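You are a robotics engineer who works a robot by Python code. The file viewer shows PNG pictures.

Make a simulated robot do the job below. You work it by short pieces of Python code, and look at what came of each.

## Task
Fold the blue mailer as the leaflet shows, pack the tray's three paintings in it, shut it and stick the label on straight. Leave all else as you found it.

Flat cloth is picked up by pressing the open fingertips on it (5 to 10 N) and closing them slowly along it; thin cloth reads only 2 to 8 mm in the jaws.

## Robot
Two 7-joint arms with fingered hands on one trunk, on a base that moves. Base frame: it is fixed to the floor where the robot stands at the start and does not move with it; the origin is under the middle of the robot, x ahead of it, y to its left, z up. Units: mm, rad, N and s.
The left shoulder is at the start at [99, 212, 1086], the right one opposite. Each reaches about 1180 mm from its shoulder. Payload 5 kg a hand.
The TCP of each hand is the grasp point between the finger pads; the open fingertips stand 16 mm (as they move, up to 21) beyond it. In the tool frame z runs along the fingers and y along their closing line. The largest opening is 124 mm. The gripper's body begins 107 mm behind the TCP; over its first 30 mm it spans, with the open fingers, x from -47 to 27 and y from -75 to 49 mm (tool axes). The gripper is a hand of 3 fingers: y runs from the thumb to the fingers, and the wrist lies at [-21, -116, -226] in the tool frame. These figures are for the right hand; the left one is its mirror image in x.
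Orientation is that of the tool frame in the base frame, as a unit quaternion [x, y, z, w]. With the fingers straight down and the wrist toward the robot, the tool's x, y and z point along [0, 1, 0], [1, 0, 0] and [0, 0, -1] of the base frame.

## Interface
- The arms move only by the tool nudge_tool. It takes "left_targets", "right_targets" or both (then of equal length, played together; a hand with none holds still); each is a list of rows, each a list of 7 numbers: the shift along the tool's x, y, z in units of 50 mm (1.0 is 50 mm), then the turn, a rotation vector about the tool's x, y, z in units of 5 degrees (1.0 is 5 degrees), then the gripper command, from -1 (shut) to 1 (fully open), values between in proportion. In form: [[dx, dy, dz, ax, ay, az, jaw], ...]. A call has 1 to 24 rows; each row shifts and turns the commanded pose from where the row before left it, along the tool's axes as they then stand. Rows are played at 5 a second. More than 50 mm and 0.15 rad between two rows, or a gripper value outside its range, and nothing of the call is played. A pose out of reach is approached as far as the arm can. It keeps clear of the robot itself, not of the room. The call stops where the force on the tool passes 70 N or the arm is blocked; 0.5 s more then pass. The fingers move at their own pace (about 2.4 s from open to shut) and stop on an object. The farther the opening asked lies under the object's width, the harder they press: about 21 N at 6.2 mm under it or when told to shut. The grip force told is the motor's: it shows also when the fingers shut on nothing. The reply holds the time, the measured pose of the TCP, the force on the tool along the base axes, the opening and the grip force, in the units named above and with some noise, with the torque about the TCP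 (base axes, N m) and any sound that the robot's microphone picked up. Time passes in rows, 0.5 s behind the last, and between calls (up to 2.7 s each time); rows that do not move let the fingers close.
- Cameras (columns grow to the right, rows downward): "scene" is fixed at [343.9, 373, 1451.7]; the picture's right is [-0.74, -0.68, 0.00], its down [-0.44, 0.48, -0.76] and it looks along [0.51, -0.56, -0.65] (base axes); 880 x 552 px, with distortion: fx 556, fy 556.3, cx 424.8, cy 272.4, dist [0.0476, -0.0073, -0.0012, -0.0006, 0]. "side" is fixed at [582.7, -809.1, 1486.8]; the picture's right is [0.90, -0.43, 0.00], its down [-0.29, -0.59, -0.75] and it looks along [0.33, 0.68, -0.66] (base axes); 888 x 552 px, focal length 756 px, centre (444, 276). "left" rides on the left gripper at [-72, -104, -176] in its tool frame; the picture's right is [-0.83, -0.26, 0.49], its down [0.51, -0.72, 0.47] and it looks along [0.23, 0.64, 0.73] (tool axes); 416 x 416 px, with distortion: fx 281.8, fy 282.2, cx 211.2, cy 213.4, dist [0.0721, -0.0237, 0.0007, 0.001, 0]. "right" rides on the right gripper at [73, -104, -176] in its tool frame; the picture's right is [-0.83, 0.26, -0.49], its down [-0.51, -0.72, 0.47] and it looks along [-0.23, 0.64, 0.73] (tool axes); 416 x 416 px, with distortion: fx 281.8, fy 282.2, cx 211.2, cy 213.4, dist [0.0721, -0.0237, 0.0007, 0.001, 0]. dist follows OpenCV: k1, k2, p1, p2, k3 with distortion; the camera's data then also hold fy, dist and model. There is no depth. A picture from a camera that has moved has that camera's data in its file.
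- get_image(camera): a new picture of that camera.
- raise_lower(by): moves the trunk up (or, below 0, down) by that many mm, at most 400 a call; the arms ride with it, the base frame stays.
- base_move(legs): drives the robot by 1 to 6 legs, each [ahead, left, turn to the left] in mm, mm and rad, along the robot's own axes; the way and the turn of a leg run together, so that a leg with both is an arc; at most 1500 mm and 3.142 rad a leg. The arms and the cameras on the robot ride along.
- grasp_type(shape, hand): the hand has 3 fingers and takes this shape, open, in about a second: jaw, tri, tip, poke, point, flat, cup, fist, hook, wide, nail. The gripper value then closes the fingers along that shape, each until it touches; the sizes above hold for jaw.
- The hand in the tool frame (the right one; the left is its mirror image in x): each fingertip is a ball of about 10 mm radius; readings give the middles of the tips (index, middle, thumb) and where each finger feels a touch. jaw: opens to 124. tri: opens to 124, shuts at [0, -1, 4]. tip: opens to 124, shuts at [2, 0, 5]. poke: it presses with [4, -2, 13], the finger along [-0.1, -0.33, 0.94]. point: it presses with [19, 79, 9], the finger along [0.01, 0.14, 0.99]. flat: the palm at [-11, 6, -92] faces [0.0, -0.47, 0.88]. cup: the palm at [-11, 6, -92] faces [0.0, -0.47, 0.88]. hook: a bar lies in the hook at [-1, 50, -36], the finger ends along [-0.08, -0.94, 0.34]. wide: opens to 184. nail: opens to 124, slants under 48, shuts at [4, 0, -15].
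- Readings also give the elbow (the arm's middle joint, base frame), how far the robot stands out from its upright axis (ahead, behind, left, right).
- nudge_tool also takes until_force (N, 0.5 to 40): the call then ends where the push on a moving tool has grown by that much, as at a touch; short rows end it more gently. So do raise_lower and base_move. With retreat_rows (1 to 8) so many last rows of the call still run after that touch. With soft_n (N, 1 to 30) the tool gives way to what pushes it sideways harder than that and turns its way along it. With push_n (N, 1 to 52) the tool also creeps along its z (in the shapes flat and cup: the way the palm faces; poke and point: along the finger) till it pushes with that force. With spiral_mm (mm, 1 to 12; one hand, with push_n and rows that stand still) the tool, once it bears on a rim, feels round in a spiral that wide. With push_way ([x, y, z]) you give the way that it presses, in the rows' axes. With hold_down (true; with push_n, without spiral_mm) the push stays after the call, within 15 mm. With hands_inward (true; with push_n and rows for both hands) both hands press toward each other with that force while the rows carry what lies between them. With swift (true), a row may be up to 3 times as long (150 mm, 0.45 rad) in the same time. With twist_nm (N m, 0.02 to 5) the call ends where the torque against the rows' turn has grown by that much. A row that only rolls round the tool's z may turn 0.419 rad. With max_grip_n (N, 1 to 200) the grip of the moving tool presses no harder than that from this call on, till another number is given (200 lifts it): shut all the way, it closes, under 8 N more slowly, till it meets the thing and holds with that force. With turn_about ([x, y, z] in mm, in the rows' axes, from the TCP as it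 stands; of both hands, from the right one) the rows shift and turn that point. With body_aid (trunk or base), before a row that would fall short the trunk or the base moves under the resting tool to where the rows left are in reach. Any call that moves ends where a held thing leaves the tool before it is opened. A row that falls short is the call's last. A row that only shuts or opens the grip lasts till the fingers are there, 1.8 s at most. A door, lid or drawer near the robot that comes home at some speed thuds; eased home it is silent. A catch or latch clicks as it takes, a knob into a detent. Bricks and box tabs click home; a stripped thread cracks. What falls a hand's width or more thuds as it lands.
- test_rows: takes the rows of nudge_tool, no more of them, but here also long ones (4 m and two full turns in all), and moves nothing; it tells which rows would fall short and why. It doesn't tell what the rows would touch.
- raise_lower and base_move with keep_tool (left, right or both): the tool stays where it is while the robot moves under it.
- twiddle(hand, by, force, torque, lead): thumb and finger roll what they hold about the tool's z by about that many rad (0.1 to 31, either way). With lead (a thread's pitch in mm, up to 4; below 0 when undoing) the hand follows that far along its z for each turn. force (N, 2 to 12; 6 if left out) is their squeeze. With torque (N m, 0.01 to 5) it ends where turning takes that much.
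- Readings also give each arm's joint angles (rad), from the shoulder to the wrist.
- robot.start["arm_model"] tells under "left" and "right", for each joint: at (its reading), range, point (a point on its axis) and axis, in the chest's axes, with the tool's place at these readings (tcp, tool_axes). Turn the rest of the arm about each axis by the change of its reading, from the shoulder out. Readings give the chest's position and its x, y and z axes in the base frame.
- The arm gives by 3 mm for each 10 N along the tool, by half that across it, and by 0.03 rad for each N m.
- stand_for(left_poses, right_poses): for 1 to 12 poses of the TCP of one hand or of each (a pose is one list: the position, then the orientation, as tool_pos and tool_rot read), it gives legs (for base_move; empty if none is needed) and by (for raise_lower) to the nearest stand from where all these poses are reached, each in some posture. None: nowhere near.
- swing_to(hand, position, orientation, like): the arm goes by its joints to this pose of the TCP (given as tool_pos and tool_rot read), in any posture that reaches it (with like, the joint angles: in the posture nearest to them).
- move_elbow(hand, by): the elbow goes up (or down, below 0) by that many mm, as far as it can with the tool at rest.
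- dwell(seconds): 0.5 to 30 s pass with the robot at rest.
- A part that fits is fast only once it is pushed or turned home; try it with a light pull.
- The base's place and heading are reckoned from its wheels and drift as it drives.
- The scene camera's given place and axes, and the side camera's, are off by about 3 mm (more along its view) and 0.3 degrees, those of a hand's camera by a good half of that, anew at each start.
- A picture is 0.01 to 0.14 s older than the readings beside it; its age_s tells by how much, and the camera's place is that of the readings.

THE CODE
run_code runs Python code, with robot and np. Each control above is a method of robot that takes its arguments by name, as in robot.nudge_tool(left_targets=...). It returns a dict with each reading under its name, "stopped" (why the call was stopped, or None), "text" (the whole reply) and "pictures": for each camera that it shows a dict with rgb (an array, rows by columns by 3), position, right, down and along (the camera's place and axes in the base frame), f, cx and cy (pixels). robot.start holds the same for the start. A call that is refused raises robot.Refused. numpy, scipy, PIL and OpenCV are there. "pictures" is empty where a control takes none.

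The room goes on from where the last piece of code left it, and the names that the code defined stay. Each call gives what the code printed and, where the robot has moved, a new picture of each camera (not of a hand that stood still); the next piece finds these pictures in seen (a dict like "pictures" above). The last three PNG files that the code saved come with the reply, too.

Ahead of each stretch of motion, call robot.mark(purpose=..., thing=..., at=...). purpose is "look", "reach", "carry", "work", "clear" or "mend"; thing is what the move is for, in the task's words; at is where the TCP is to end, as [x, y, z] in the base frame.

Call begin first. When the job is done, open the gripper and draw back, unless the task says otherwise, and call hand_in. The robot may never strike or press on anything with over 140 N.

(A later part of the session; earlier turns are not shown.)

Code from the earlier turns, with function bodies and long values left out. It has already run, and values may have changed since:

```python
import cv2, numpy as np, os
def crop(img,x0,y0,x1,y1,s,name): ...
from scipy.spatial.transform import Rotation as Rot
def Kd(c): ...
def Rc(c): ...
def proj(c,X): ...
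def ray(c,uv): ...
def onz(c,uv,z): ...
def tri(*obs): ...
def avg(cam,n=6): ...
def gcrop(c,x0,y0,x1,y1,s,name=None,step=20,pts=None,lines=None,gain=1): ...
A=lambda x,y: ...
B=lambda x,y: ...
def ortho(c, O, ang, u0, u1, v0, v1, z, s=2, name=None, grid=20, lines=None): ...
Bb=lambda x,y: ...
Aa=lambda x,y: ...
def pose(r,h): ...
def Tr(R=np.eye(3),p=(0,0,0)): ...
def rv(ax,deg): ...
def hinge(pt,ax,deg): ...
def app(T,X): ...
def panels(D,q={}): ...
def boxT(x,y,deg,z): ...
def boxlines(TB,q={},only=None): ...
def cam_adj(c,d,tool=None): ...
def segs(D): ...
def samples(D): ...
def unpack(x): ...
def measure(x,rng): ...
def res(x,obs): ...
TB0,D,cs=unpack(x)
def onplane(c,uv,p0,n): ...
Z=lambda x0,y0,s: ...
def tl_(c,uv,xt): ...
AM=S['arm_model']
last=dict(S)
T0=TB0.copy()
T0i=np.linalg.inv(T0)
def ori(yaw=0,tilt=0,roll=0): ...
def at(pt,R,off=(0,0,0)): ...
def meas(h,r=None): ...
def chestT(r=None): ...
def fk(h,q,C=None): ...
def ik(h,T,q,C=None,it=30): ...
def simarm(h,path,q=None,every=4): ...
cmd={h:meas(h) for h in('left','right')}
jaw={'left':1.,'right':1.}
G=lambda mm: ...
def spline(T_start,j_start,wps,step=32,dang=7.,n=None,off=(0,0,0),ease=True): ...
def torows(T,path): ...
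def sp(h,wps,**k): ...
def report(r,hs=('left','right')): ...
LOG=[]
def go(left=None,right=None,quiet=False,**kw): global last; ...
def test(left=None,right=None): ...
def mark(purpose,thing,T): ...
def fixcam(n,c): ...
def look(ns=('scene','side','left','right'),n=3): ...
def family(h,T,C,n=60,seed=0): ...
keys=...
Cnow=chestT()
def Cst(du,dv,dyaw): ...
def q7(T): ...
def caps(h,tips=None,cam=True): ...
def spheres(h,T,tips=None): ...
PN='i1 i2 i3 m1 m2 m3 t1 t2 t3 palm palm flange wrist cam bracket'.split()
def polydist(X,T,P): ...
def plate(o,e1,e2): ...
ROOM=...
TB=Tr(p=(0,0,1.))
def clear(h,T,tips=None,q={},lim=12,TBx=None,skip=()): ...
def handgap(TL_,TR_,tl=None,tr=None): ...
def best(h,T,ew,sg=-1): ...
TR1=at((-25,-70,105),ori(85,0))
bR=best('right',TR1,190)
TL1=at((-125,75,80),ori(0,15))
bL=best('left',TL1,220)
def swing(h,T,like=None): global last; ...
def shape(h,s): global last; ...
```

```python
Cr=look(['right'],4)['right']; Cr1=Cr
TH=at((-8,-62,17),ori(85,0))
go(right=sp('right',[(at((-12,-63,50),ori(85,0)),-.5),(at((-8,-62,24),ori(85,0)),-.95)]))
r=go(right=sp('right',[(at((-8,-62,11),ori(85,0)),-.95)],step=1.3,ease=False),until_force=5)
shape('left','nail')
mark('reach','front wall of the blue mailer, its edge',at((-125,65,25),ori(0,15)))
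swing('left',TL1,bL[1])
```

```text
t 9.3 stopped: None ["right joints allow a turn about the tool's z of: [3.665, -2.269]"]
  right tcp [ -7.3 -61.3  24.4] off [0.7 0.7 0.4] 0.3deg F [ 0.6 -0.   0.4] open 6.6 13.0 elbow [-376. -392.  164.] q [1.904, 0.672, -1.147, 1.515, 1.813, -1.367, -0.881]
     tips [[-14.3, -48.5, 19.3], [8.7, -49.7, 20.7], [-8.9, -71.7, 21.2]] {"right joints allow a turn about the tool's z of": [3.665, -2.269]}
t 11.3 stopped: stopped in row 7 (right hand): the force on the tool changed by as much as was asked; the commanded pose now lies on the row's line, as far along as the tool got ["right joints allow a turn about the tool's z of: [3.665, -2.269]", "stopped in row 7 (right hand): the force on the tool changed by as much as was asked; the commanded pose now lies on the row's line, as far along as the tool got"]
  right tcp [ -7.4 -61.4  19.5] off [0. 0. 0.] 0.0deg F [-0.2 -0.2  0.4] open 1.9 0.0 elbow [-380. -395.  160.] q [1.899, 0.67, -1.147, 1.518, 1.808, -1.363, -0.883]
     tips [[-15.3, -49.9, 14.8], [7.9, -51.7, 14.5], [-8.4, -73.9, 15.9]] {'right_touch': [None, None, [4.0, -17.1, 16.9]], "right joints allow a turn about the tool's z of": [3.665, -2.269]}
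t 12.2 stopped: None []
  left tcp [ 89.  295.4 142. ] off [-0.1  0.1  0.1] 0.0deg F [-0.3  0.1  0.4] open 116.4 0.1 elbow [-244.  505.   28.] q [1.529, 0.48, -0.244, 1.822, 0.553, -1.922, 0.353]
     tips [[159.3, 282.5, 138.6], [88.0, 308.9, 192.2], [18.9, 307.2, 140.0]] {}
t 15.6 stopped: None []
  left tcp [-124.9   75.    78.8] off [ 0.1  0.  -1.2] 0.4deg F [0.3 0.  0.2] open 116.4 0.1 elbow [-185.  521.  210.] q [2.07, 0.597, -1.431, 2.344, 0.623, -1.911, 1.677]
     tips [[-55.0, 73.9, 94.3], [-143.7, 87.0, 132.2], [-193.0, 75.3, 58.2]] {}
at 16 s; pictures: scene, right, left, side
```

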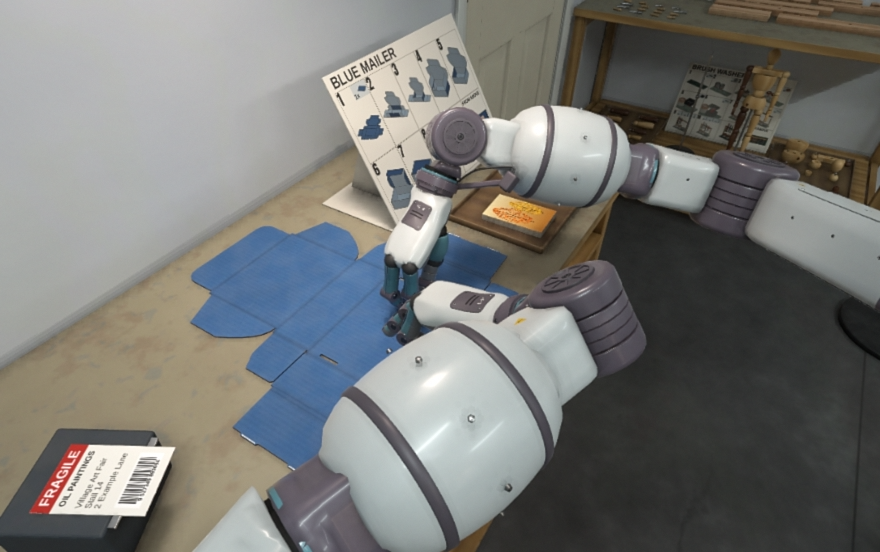

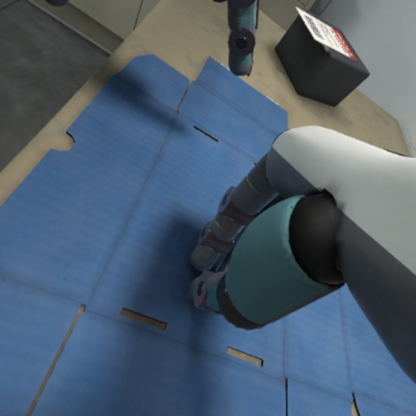

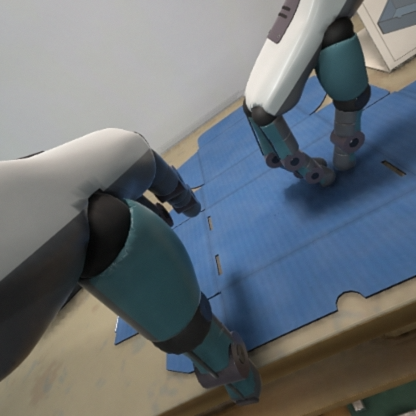

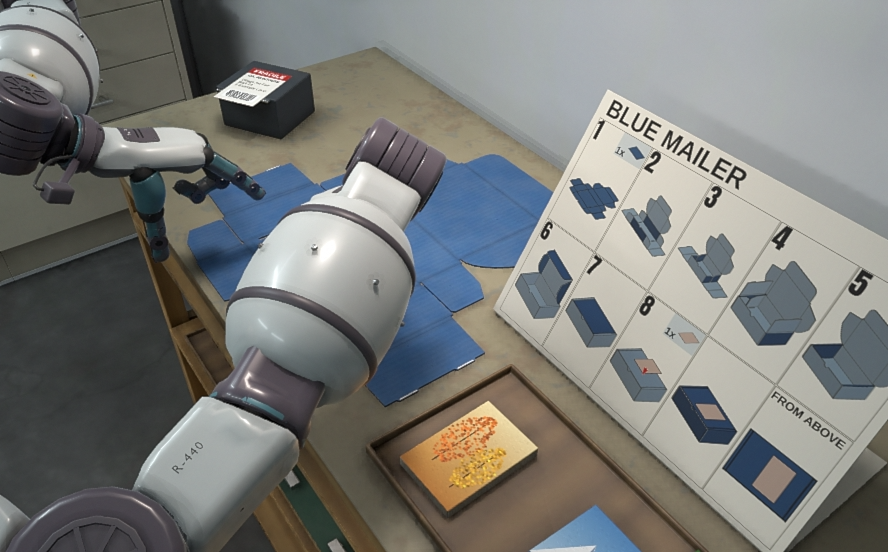

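```python
Clab=look(['scene','side'],6)
mark('work','blue mailer floor, hold it down',cmd['right'])
r=go(right=[(cmd['right'],jaw['right'])]*4,push_n=8,hold_down=True)
mark('reach','front wall of the blue mailer, its edge',at((-121,70,12),ori(0,15)))
r=go(left=sp('left',[(at((-121,70,30),ori(0,15)),G(45))],n=8));report(r,['right'])
print(r['left_fingertips'])
C=look(['right','left','side'],5)
tp=[app(meas('left'),t) for t in r['left_fingertips']]
u=proj(C['right'],tp[2]).astype(int);print(u)
gcrop(C['right'],max(u[0]-50,0),max(u[1]-70,0),u[0]+90,u[1]+60,8,'a.png',step=10,pts=tp,lines=boxlines(Tr(p=(0,0,2))),gain=1.7)
u=proj(C['side'],tp[2]).astype(int)
gcrop(C['side'],u[0]-50,u[1]-90,u[0]+90,u[1]+40,8,'b.png',step=10,pts=tp,lines=boxlines(Tr(p=(0,0,2))),gain=1.7)
gcrop(C['left'],130,150,370,416,4,'c.png',pts=tp,lines=boxlines(Tr(p=(0,0,2))),gain=1.4)
```

```text
t 26.1 stopped: None ["right joints allow a turn about the tool's z of: [3.665, -2.269]"]
  right tcp [ -7.4 -61.3  19.2] off [0. 0. 0.] 0.0deg F [-0.3 -1.3  8. ] open 2.2 0.0 elbow [-375. -393.  159.] q [1.899, 0.67, -1.143, 1.518, 1.806, -1.365, -0.88]
     tips [[-15.3, -49.8, 14.5], [7.9, -51.6, 14.2], [-8.0, -73.3, 16.0]] {'right_mean force': [0.18, -0.43, 6.68], 'right_still pressing with': 8, 'right_touch': [None, None, [3.8, -17.4, 17.0]], "right joints allow a turn about the tool's z of": [3.665, -2.269]}
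t 28.6 stopped: None ["left joints allow a turn about the tool's z of: [4.712, -1.047]"]
  left tcp [-120.9   70.6   29.6] off [ 0.1  0.6 -0.4] 0.4deg F [-0.6 -0.2  0.9] open 50.1 12.8 elbow [-187.  520.  184.] q [2.002, 0.593, -1.497, 2.32, 0.518, -1.869, 1.695]
     tips [[-91.8, 67.2, 51.4], [-139.1, 82.7, 82.9], [-157.9, 67.8, 35.5]] {"left joints allow a turn about the tool's z of": [4.712, -1.047]}
t 28.6 stopped: None ["left joints allow a turn about the tool's z of: [4.712, -1.047]"]
  right tcp [ -8.7 -62.3  19.9] off [-1.3 -1.   0.7] 0.1deg F [-0.4 -0.2  9.2] open 1.3 0.0 elbow [-375. -392.  164.] q [1.895, 0.67, -1.145, 1.518, 1.806, -1.363, -0.883]
     tips [[-16.5, -51.5, 14.7], [6.7, -52.6, 15.0], [-9.3, -74.3, 16.7]] {'right_still pressing with': 8, 'right_touch': [[13.4, 11.8, 16.4], None, [3.9, -16.8, 16.9]]}
[[-3.2, 33.8, -13.4], [12.2, -3.6, -56.2], [-2.9, -34.1, -15.4]]
[94 53]
at 29 s; pictures: scene, left, side, a.png, b.png, c.png
```

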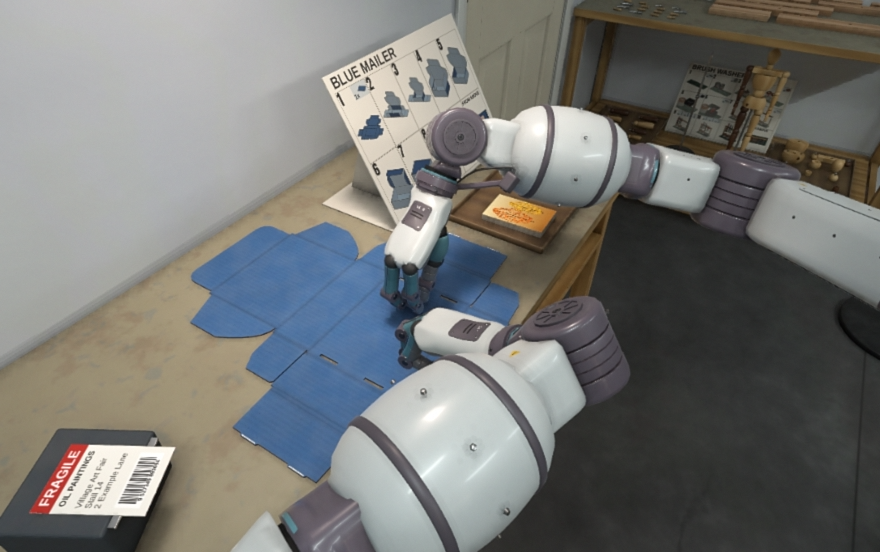

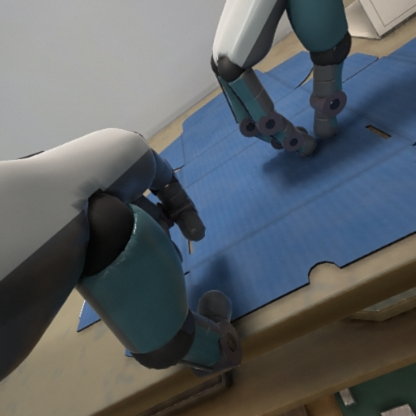

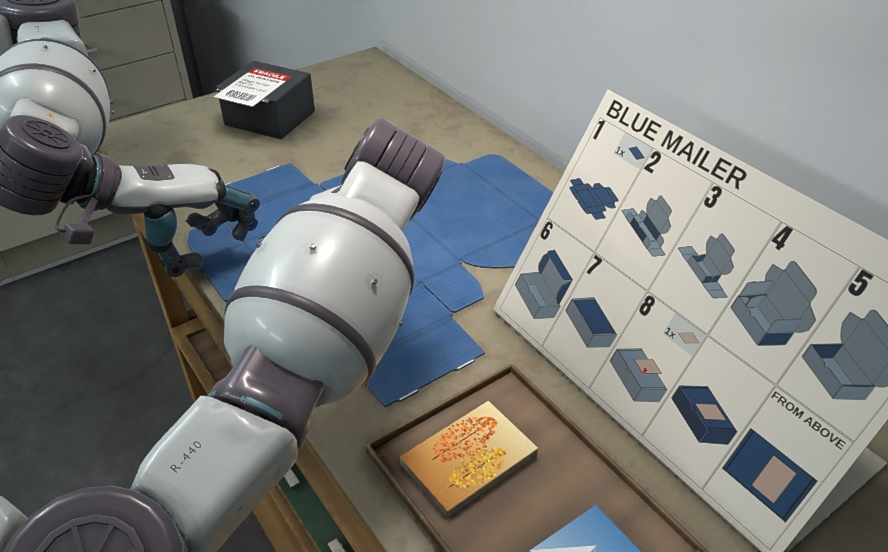

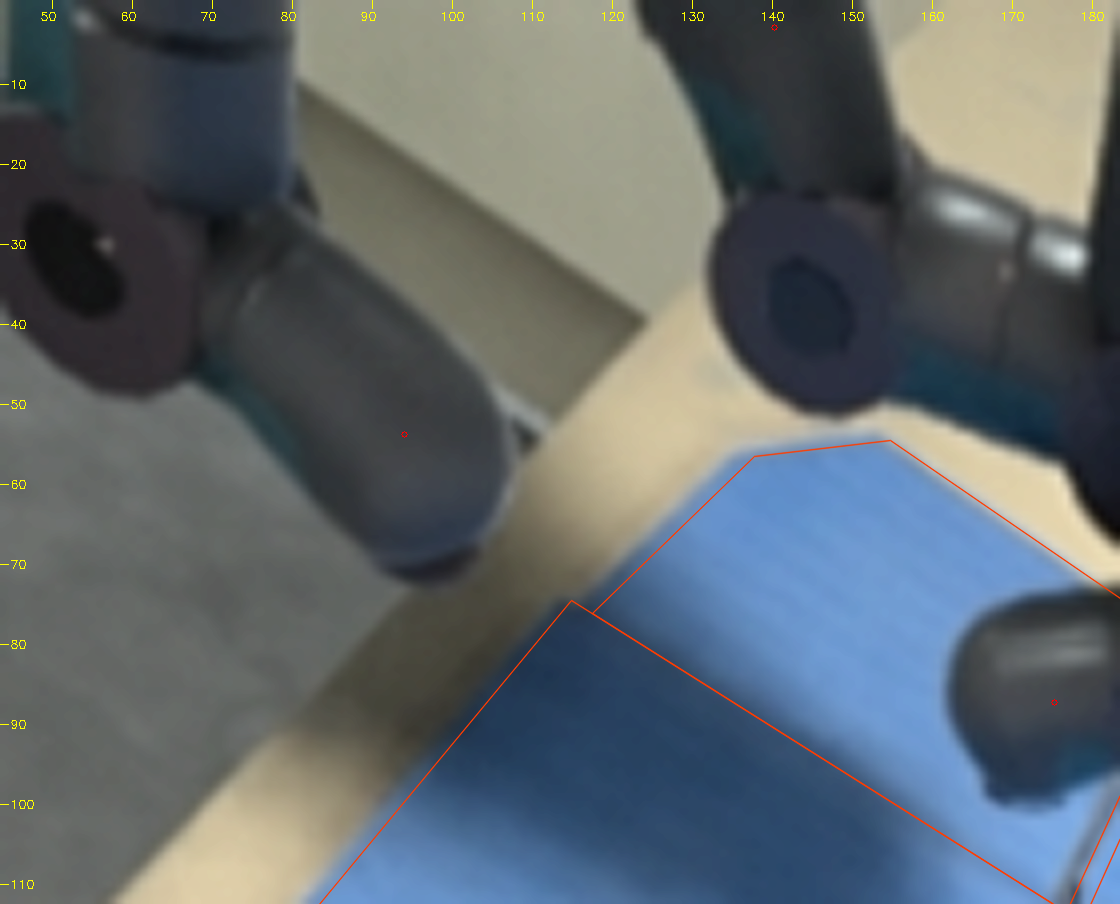

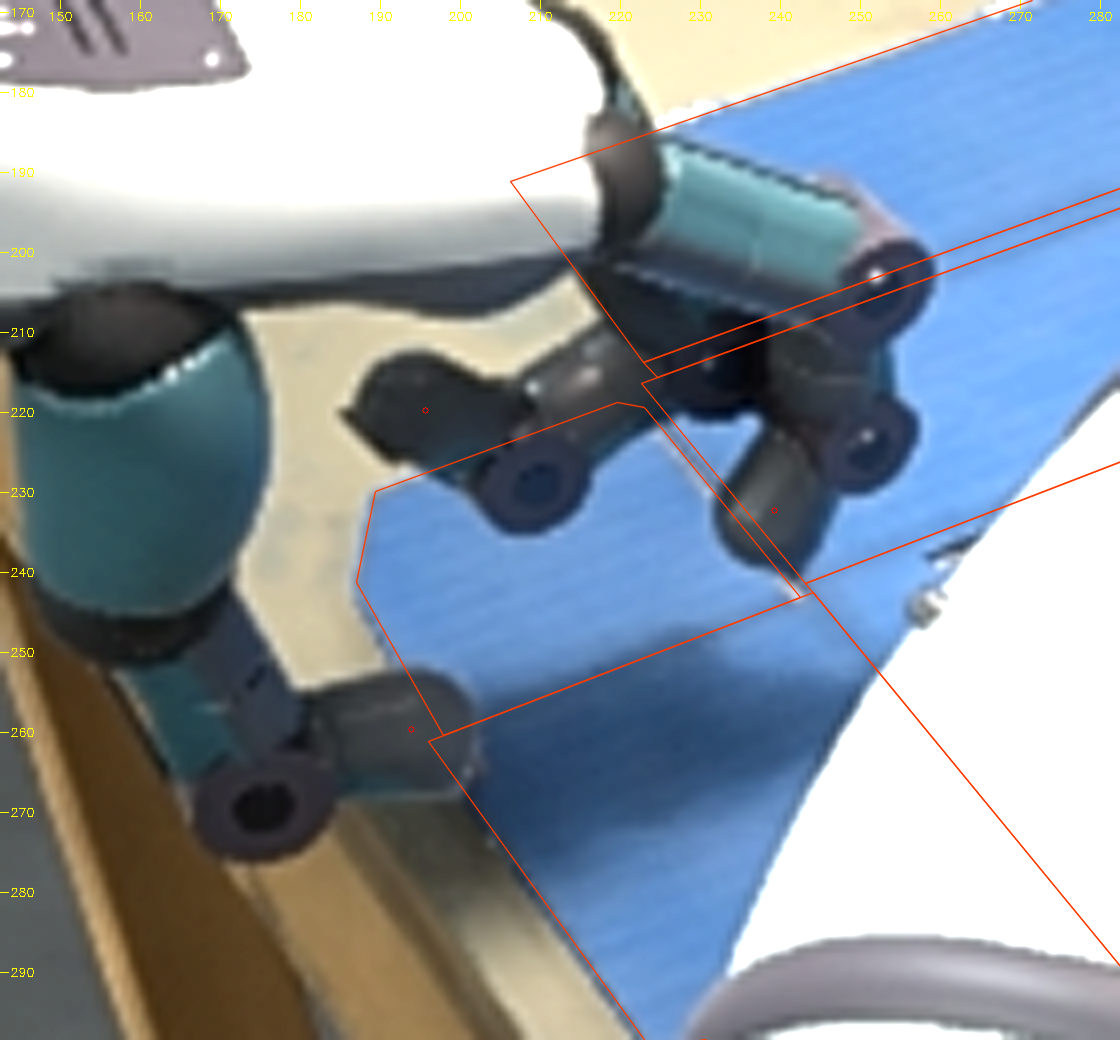

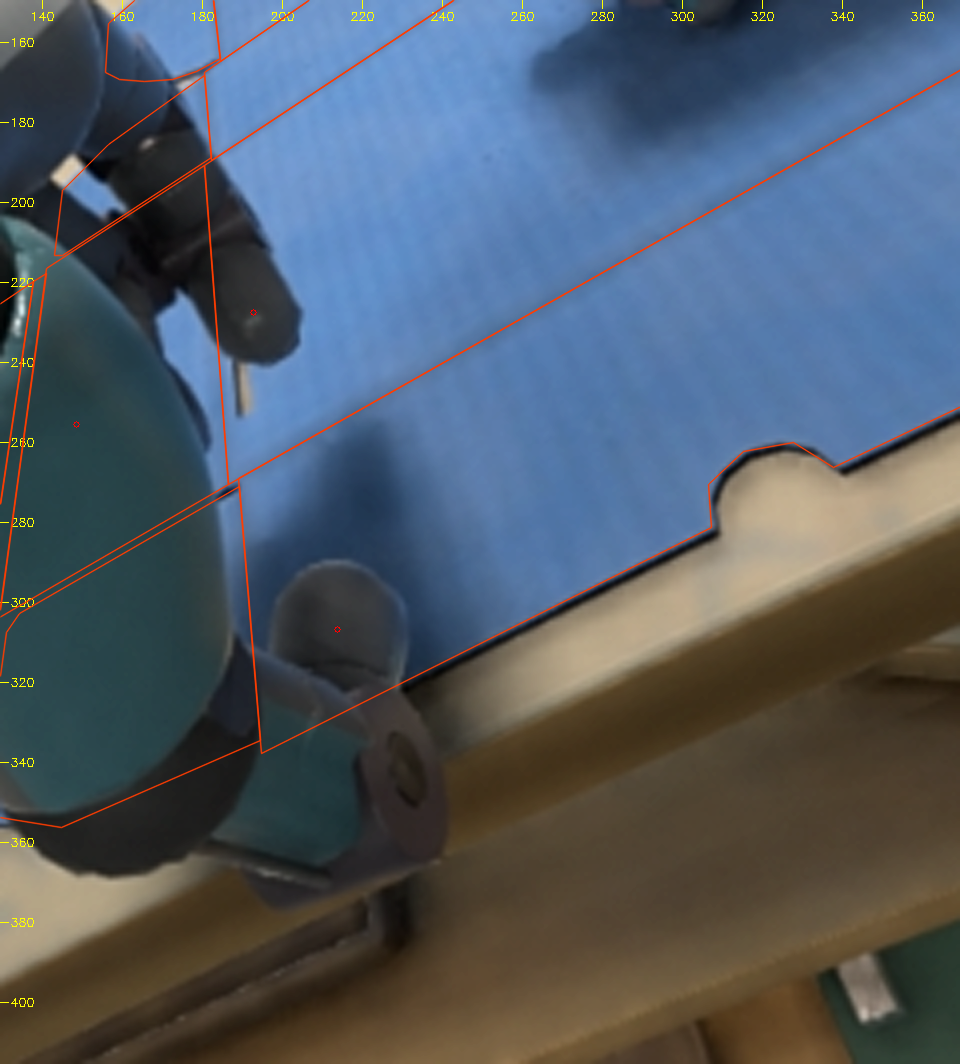

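```python
ML=meas('left');MLi=np.linalg.inv(ML)
def tool_x(c,uv,M,xt): return app(np.linalg.inv(M),onplane(c,uv,app(M,[xt,0,0]),M[:3,0])).round(1)
ur=proj(C['right'],tp[2]).astype(int);us=proj(C['side'],tp[2]).astype(int)
zr=Z(max(ur[0]-50,0),max(ur[1]-70,0),8);zs=Z(us[0]-50,us[1]-90,8);zl=Z(130,150,4)
for nm,obs in dict(IP=((C['right'],zr(75,260)),(C['side'],zs(263,806)),(C['left'],zl(407,770))),iDIP=None).items():
    if obs: X,e=tri(*obs);print(nm,app(MLi,X).round(1),e)
print('iPIP',tool_x(C['side'],zs(885,285),ML,-16),'iDIP',tool_x(C['side'],zs(860,440),ML,-15),'mDIP',tool_x(C['side'],zs(532,482),ML,2),'mPIP',tool_x(C['side'],zs(720,365),ML,2))
print('nail R cam near corner',tool_x(C['right'],zr(432,581),ML,-10),'far',tool_x(C['right'],zr(478,555),ML,4))
print('nail side',tool_x(C['side'],zs(481,772),ML,-3))
print('mid nail side',tool_x(C['side'],zs(340,414),ML,12), 'idx nail R',tool_x(C['right'],zr(990,795),ML,-9))
print(last['left_fingertips'])
# table front edge here
print(onz(C['left'],zl(600,610),0),onz(C['left'],zl(900,465),0),onz(C['left'],zl(600,590),2))
```

```text
IP [-11.1 -60.1 -24.8] [array([0.1, 0.1]), array([-0.2,  0.3]), array([-0.5, -0.7])]
iPIP [-16.   66.3 -50.6] iDIP [-15.   50.5 -25.7] mDIP [  2.    3.7 -40.7] mPIP [  2.   39.  -40.4]
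nail R cam near corner [-10.  -29.   -5.7] far [  4.  -30.4  -1.3]
nail side [ -3.  -29.    0.1]
mid nail side [ 12.  -14.9 -64.3] idx nail R [-9.  29.7 -4.4]
[[-3.2, 33.8, -13.4], [12.2, -3.6, -56.2], [-2.9, -34.1, -15.4]]
[-151.00883001   34.69028573    0.        ] [-150.93848958  -19.89291104    0.        ] [-148.90749341   32.94996048    2.        ]
at 29 s; pictures: none, as the robot has not moved
```

```python
NT=np.array([-3,-29.5,-2.])
Rn=ori(0,6)
go(left=sp('left',[(at((-155,68,7),Rn,NT),None)],off=NT,n=5))
r=go(left=sp('left',[(at((-155,68,-4),Rn,NT),None)],step=1.0,ease=False),until_force=2)
print('nail',app(meas('left'),NT).round(1),r['left_fingertips'])
```

```text
t 30.1 stopped: None ["left joints allow a turn about the tool's z of: [4.712, -1.222]"]
  left tcp [-126.3   71.2    9. ] off [-0.8  0.2  0.9] 0.2deg F [0.  0.1 0.8] open 43.6 0.0 elbow [-196.  527.  176.] q [1.972, 0.607, -1.449, 2.269, 0.667, -1.815, 1.674]
     tips [[-96.2, 68.1, 26.0], [-135.7, 83.6, 64.5], [-161.4, 68.8, 21.9]] {"left joints allow a turn about the tool's z of": [4.712, -1.222]}
t 33.0 stopped: stopped in row 11 (left hand): the force on the tool changed by as much as was asked; the commanded pose now lies on the row's line, as far along as the tool got ["left joints allow a turn about the tool's z of: [4.712, -1.222]", "stopped in row 11 (left hand): the force on the tool changed by as much as was asked; the commanded pose now lies on the row's line, as far along as the tool got"]
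  left tcp [-125.7   70.8   -2.8] off [0. 0. 0.] 0.0deg F [1.5 1.3 2.2] open 44.4 0.0 elbow [-193.  531.  170.] q [1.957, 0.609, -1.459, 2.264, 0.646, -1.805, 1.674]
     tips [[-95.6, 67.6, 14.2], [-135.1, 83.2, 52.7], [-161.2, 68.0, 8.9]] {'left_touch': [None, None, [-2.7, -35.2, -6.0]], "left joints allow a turn about the tool's z of": [4.712, -1.222]}
nail [-155.2   67.8   -3.9] [[-3.2, 31.7, -13.7], [12.2, -3.6, -56.2], [-2.9, -34.1, -15.3]]
at 33 s; pictures: scene, left, side
```

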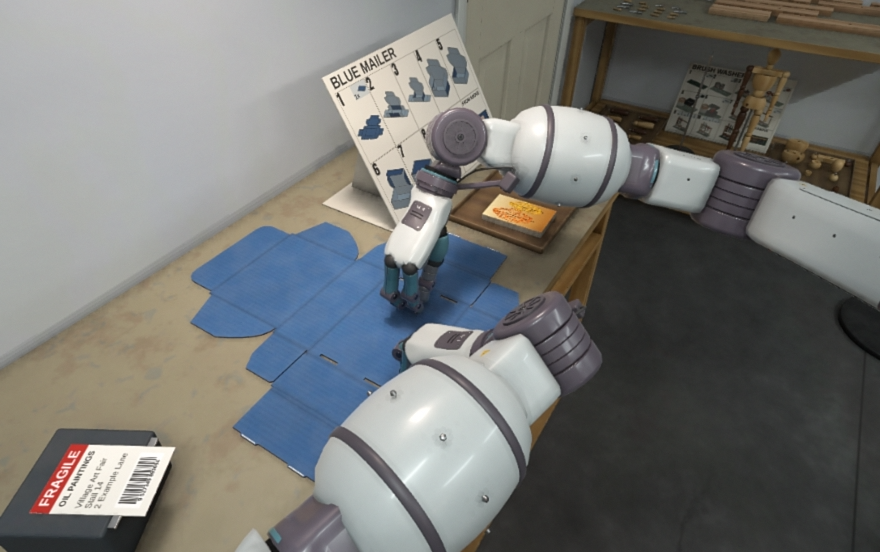

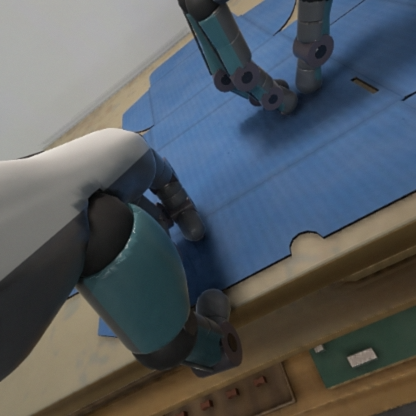

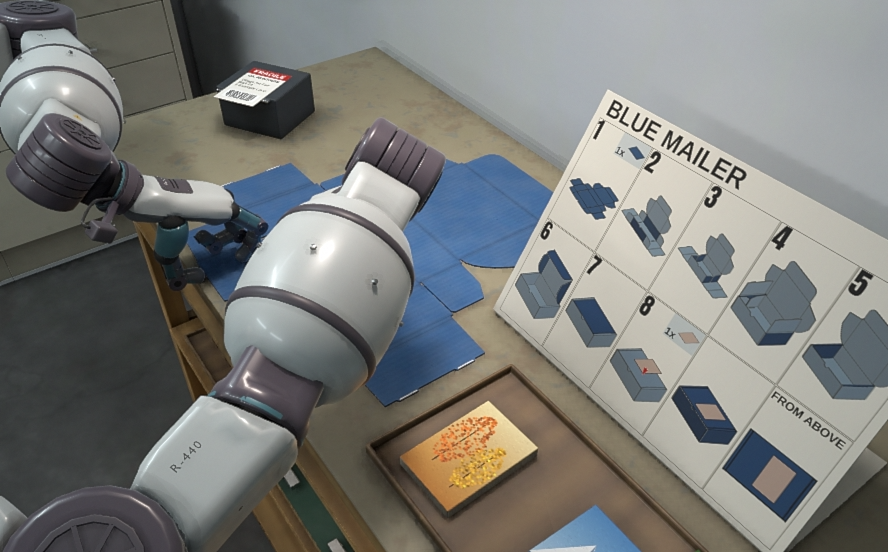

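```python
C=look(['right','left','side'],8)
ML=meas('left');MLi=np.linalg.inv(ML)
tp=[app(ML,t) for t in last['left_fingertips']]
ur=proj(C['right'],tp[2]).astype(int);print(ur)
gcrop(C['right'],ur[0]-40,ur[1]-35,ur[0]+40,ur[1]+35,14,'a.png',step=10,pts=tp,gain=2.5)
us=proj(C['side'],tp[2]).astype(int)
gcrop(C['side'],us[0]-35,us[1]-30,us[0]+25,us[1]+25,18,'b.png',step=10,pts=tp,gain=2.5)
gcrop(C['left'],180,270,260,350,12,'c.png',step=10,pts=tp,gain=2.2)
MR=meas('right');print(last['right_fingertips'],last.get('right_touch'))
print(app(MLi,C['right']['position']),app(MLi,C['side']['position']))
```

```text
[84 78]
[[9.6, 11.0, 4.7], [-14.4, 11.1, 5.0], [-0.1, -11.5, 2.2]] [[14.3, 11.7, 16.5], None, [3.8, -17.1, 16.3]]
[-226.28545692   56.38893817 -189.11438659] [-806.79071628 -136.34165012 -686.32139706]
at 33 s; pictures: a.png, b.png, c.png
```

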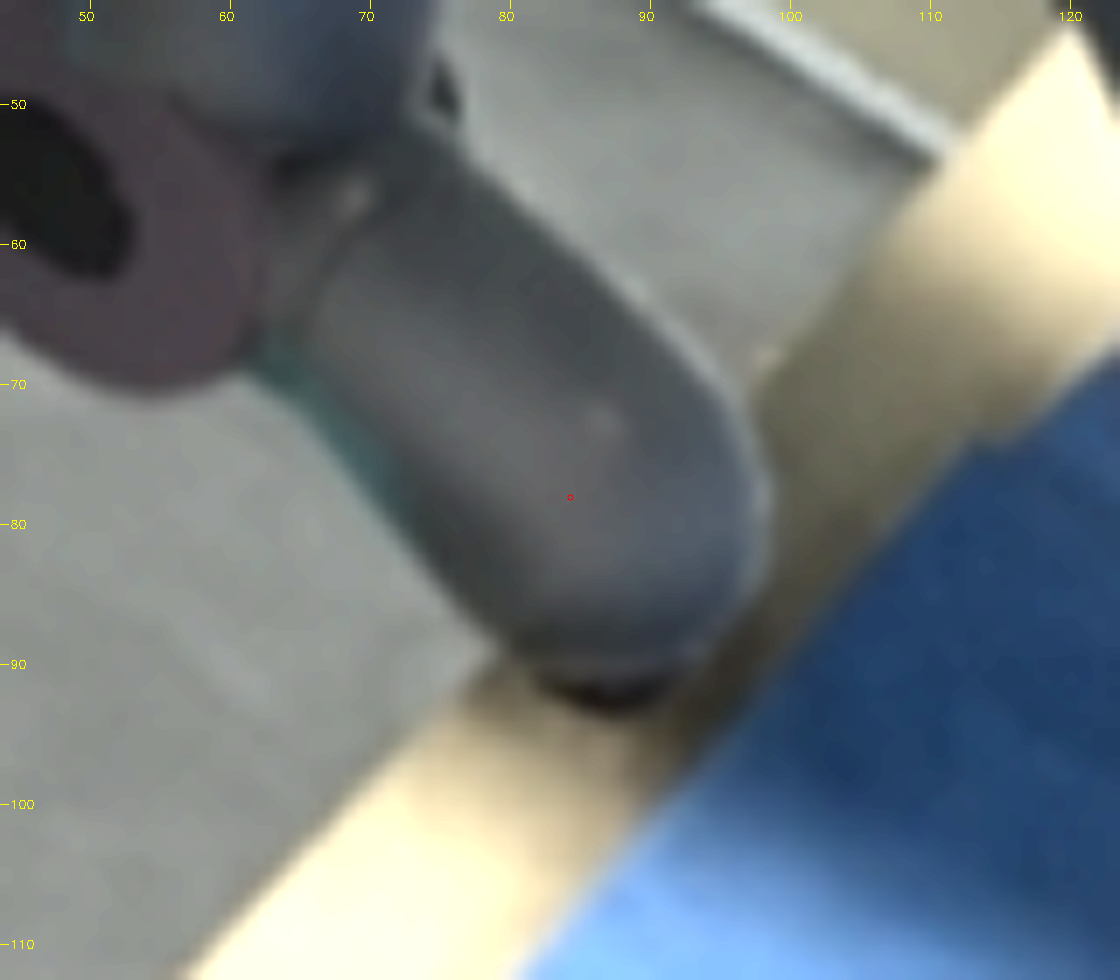

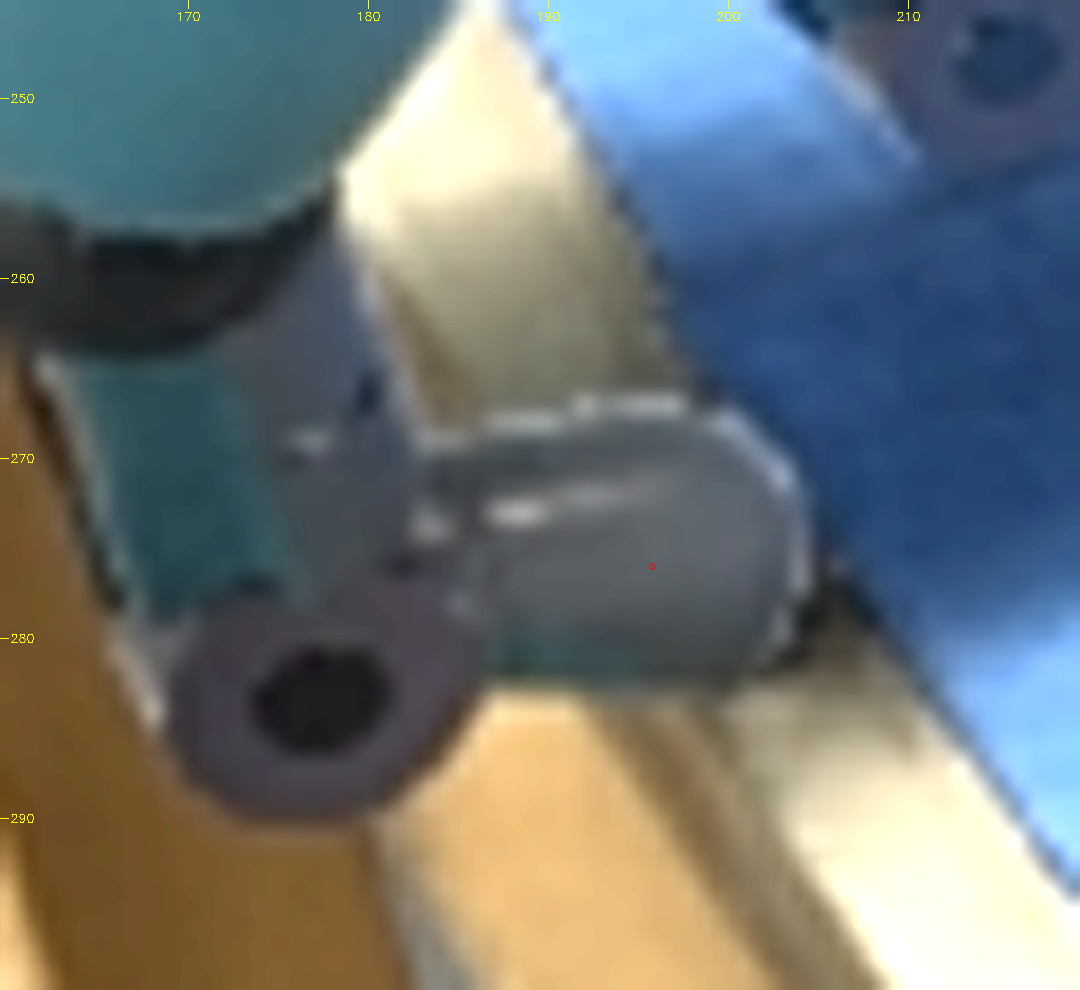

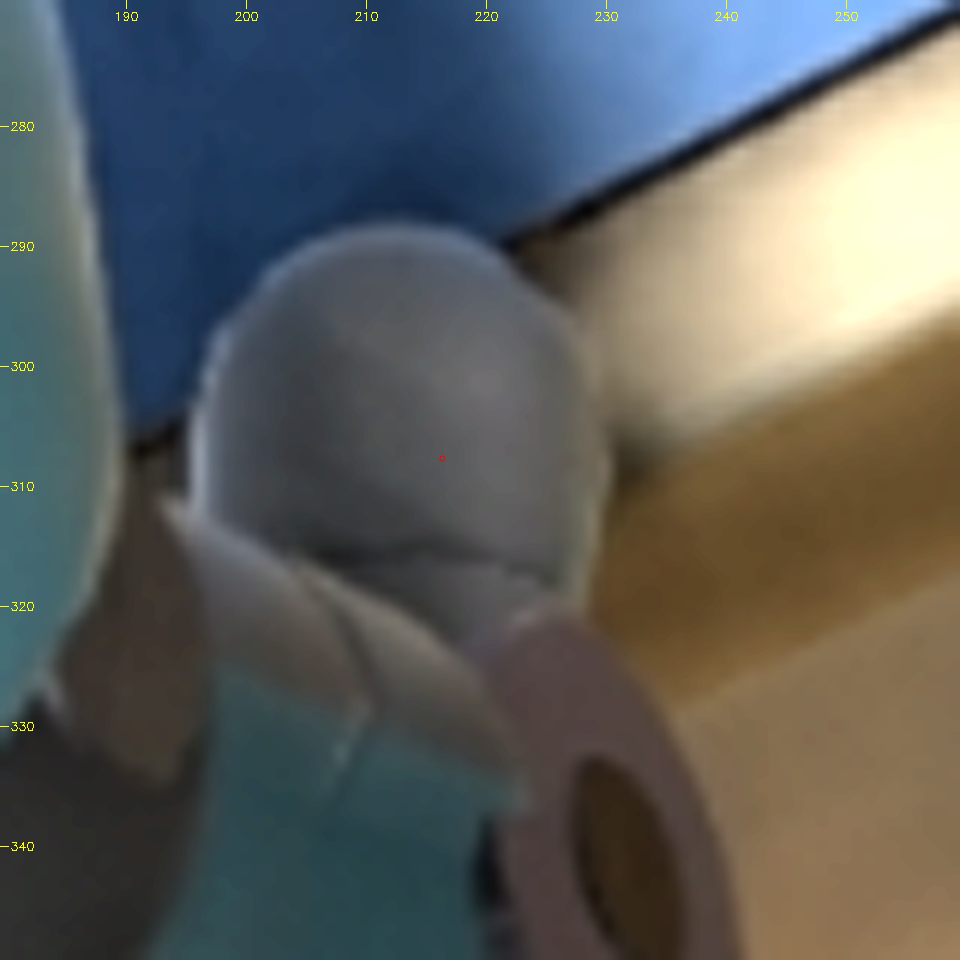

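```python
mark('work','front wall of the blue mailer, nail under its edge',Tr(p=(9,0,0))@cmd['left'])
r=go(left=sp('left',[(Tr(p=(12,0,-.3))@cmd['left'],None)],step=1.0,ease=False),until_force=4)
print(r['left_fingertips']);report(r,['right'])
def zoom(c,X,w,h,s,name,**k):
    u=proj(c,np.array(X,float)).astype(int);H,W=c['rgb'].shape[:2]
    x0=int(np.clip(u[0]-w//2,0,W-w));y0=int(np.clip(u[1]-h//2,0,H-h));gcrop(c,x0,y0,x0+w,y0+h,s,name,**k);return Z(x0,y0,s)
C=look(['right','left','side'],6)
tp=[app(meas('left'),t) for t in last['left_fingertips']]
zoom(C['right'],tp[2],100,90,10,'a.png',step=10,pts=tp,gain=2.2);zoom(C['side'],tp[2],80,70,12,'b.png',step=10,pts=tp,gain=2.2)
gcrop(C['left'],130,150,416,416,4,'c.png',pts=tp,lines=boxlines(Tr(p=(-1.3,-1,2))),gain=1.4)
```

```text
t 36.1 stopped: None ["left joints allow a turn about the tool's z of: [4.538, -1.222]"]
  left tcp [-115.7   72.5   -1.1] off [-2.1  1.7  2. ] 0.2deg F [-3.3  0.8 -0.2] open 44.3 0.0 elbow [-196.  531.  170.] q [1.957, 0.613, -1.454, 2.241, 0.644, -1.785, 1.655]
     tips [[-85.7, 69.4, 15.9], [-125.3, 84.9, 54.3], [-151.3, 69.7, 10.5]] {'left_touch': [None, None, [1.7, -26.1, -4.9]], "left joints allow a turn about the tool's z of": [4.538, -1.222]}
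[[-3.2, 31.7, -13.7], [12.2, -3.6, -56.2], [-2.9, -34.1, -15.3]]
t 36.1 stopped: None ["left joints allow a turn about the tool's z of: [4.538, -1.222]"]
  right tcp [ -8.4 -62.6  21.3] off [-0.9 -1.3  2.1] 0.1deg F [ 2.2 -0.5  9.4] open 1.9 0.1 elbow [-375. -392.  164.] q [1.895, 0.67, -1.145, 1.515, 1.805, -1.361, -0.885]
     tips [[-16.2, -50.4, 15.9], [7.0, -52.8, 16.4], [-9.2, -75.6, 17.8]] {'right_still pressing with': 8, 'right_touch': [[14.2, 12.0, 17.0], None, [4.2, -17.6, 17.1]]}
at 36 s; pictures: scene, left, side, a.png, b.png, c.png
```

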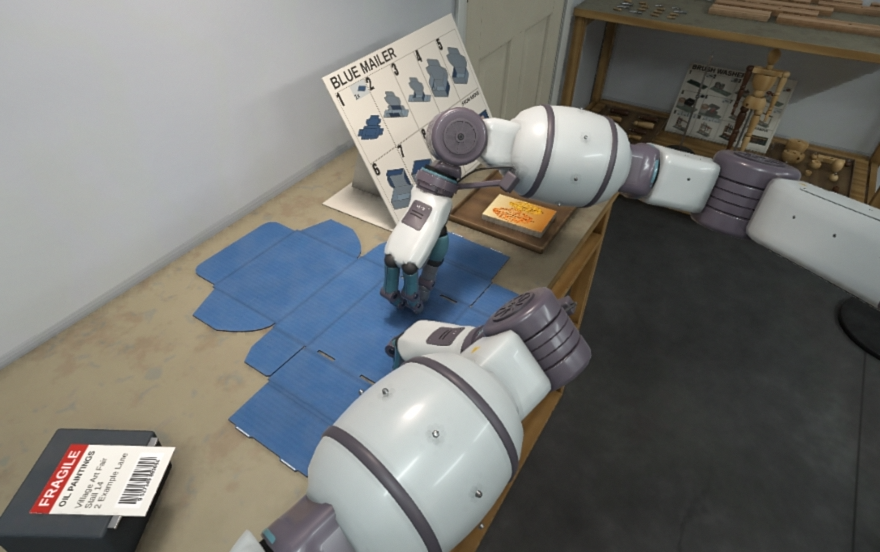

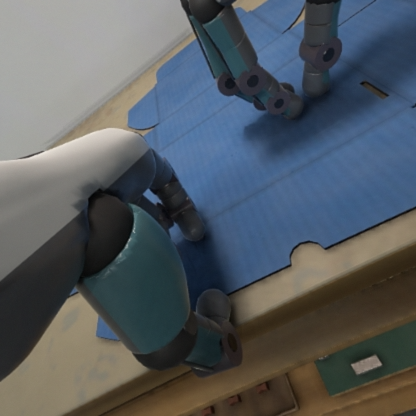

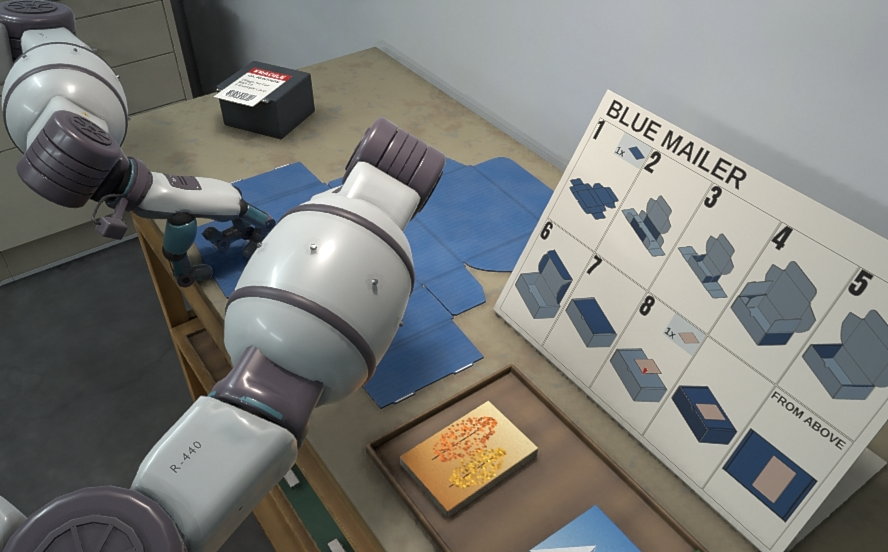

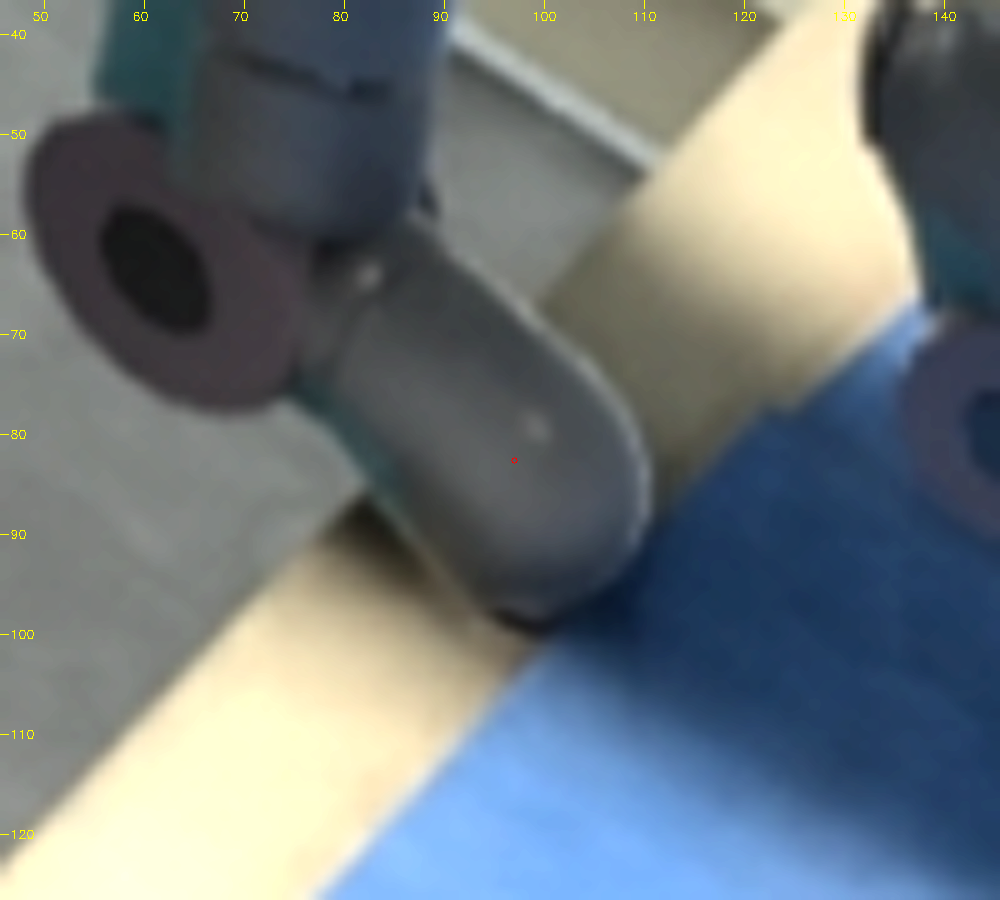

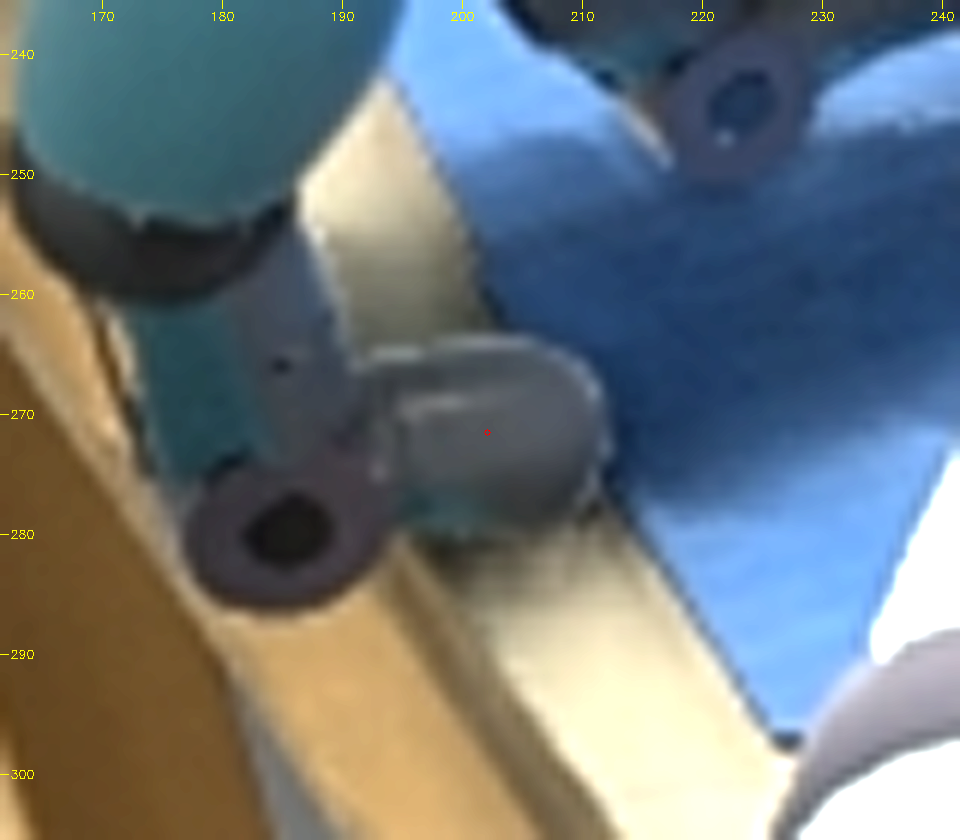

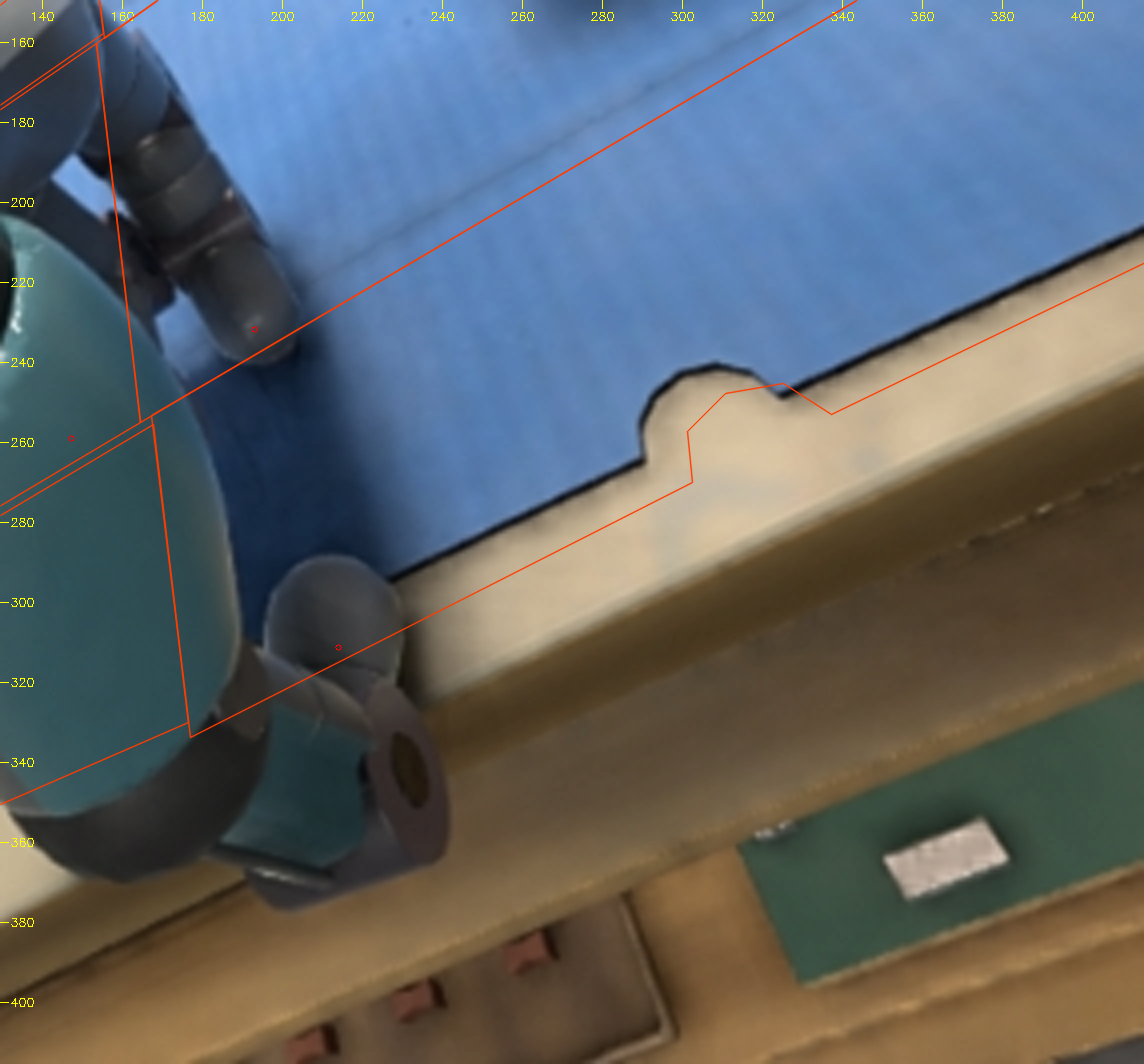

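```python
cmd['right']=meas('right')
mark('work','blue mailer floor, hold it down',cmd['right'])
r=go(right=[(cmd['right'],jaw['right'])]*3,push_n=20,hold_down=True)
cmd['left']=meas('left');M=cmd['left'].copy()
mark('work','front wall of the blue mailer, lift its edge',Tr(p=(5,0,24))@M)
way=M[:3,:3].T@np.array([1,0,0.])
path=[(M,jaw['left'])]*3+[(Tr(p=(70.7-np.sqrt(70.7**2-z*z),0,z))@M,jaw['left']) for z in(.5,1.5,3,5,7.5,10,13,16,19,22,24)]
r=go(left=path,push_n=5,push_way=[float(v) for v in way]);report(r,['right'])
C=look(['right','left','side'],4)
tp=[app(meas('left'),t) for t in last['left_fingertips']]
zoom(C['right'],tp[2],160,140,6,'a.png',step=10,pts=tp,gain=2.);zoom(C['side'],tp[2],140,120,7,'b.png',step=10,pts=tp,gain=2.)
```

```text
t 37.2 stopped: None ["right joints allow a turn about the tool's z of: [3.665, -2.269]"]
  right tcp [ -7.3 -62.7  18.6] off [0. 0. 0.] 0.0deg F [ 1.8 -2.  19.1] open 3.7 0.1 elbow [-375. -395.  160.] q [1.895, 0.668, -1.145, 1.513, 1.799, -1.363, -0.885]
     tips [[-15.1, -50.6, 13.1], [8.1, -53.1, 13.6], [-9.0, -75.1, 16.2]] {'right_mean force': [1.73, -1.15, 16.17], 'right_still pressing with': 20, 'right_touch': [[14.2, 12.4, 15.5], None, [4.4, -16.7, 16.9]], "right joints allow a turn about the tool's z of": [3.665, -2.269]}
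t 40.5 stopped: None ["left joints allow a turn about the tool's z of: [4.538, -1.222]"]
  left tcp [-105.5   71.    22.2] off [0. 0. 0.] 0.0deg F [-0.4 -1.  -0.5] open 44.6 0.1 elbow [-194.  529.  182.] q [1.979, 0.613, -1.415, 2.225, 0.684, -1.794, 1.623]
     tips [[-75.5, 67.8, 39.2], [-115.1, 83.4, 77.6], [-139.8, 67.5, 35.9]] {"left joints allow a turn about the tool's z of": [4.538, -1.222]}
t 40.5 stopped: None ["left joints allow a turn about the tool's z of: [4.538, -1.222]"]
  right tcp [ -6.9 -62.6  18.8] off [0.3 0.1 0.2] 0.4deg F [ 3.8 -3.8 19.9] open 2.8 0.0 elbow [-376. -393.  160.] q [1.894, 0.668, -1.143, 1.513, 1.801, -1.363, -0.888]
     tips [[-14.3, -51.2, 13.8], [8.4, -52.9, 13.9], [-8.6, -74.4, 14.7]] {'right_still pressing with': 20, 'right_touch': [[14.6, 12.4, 16.0], None, [5.7, -17.2, 15.9]]}
at 41 s; pictures: scene, left, side, a.png, b.png
```

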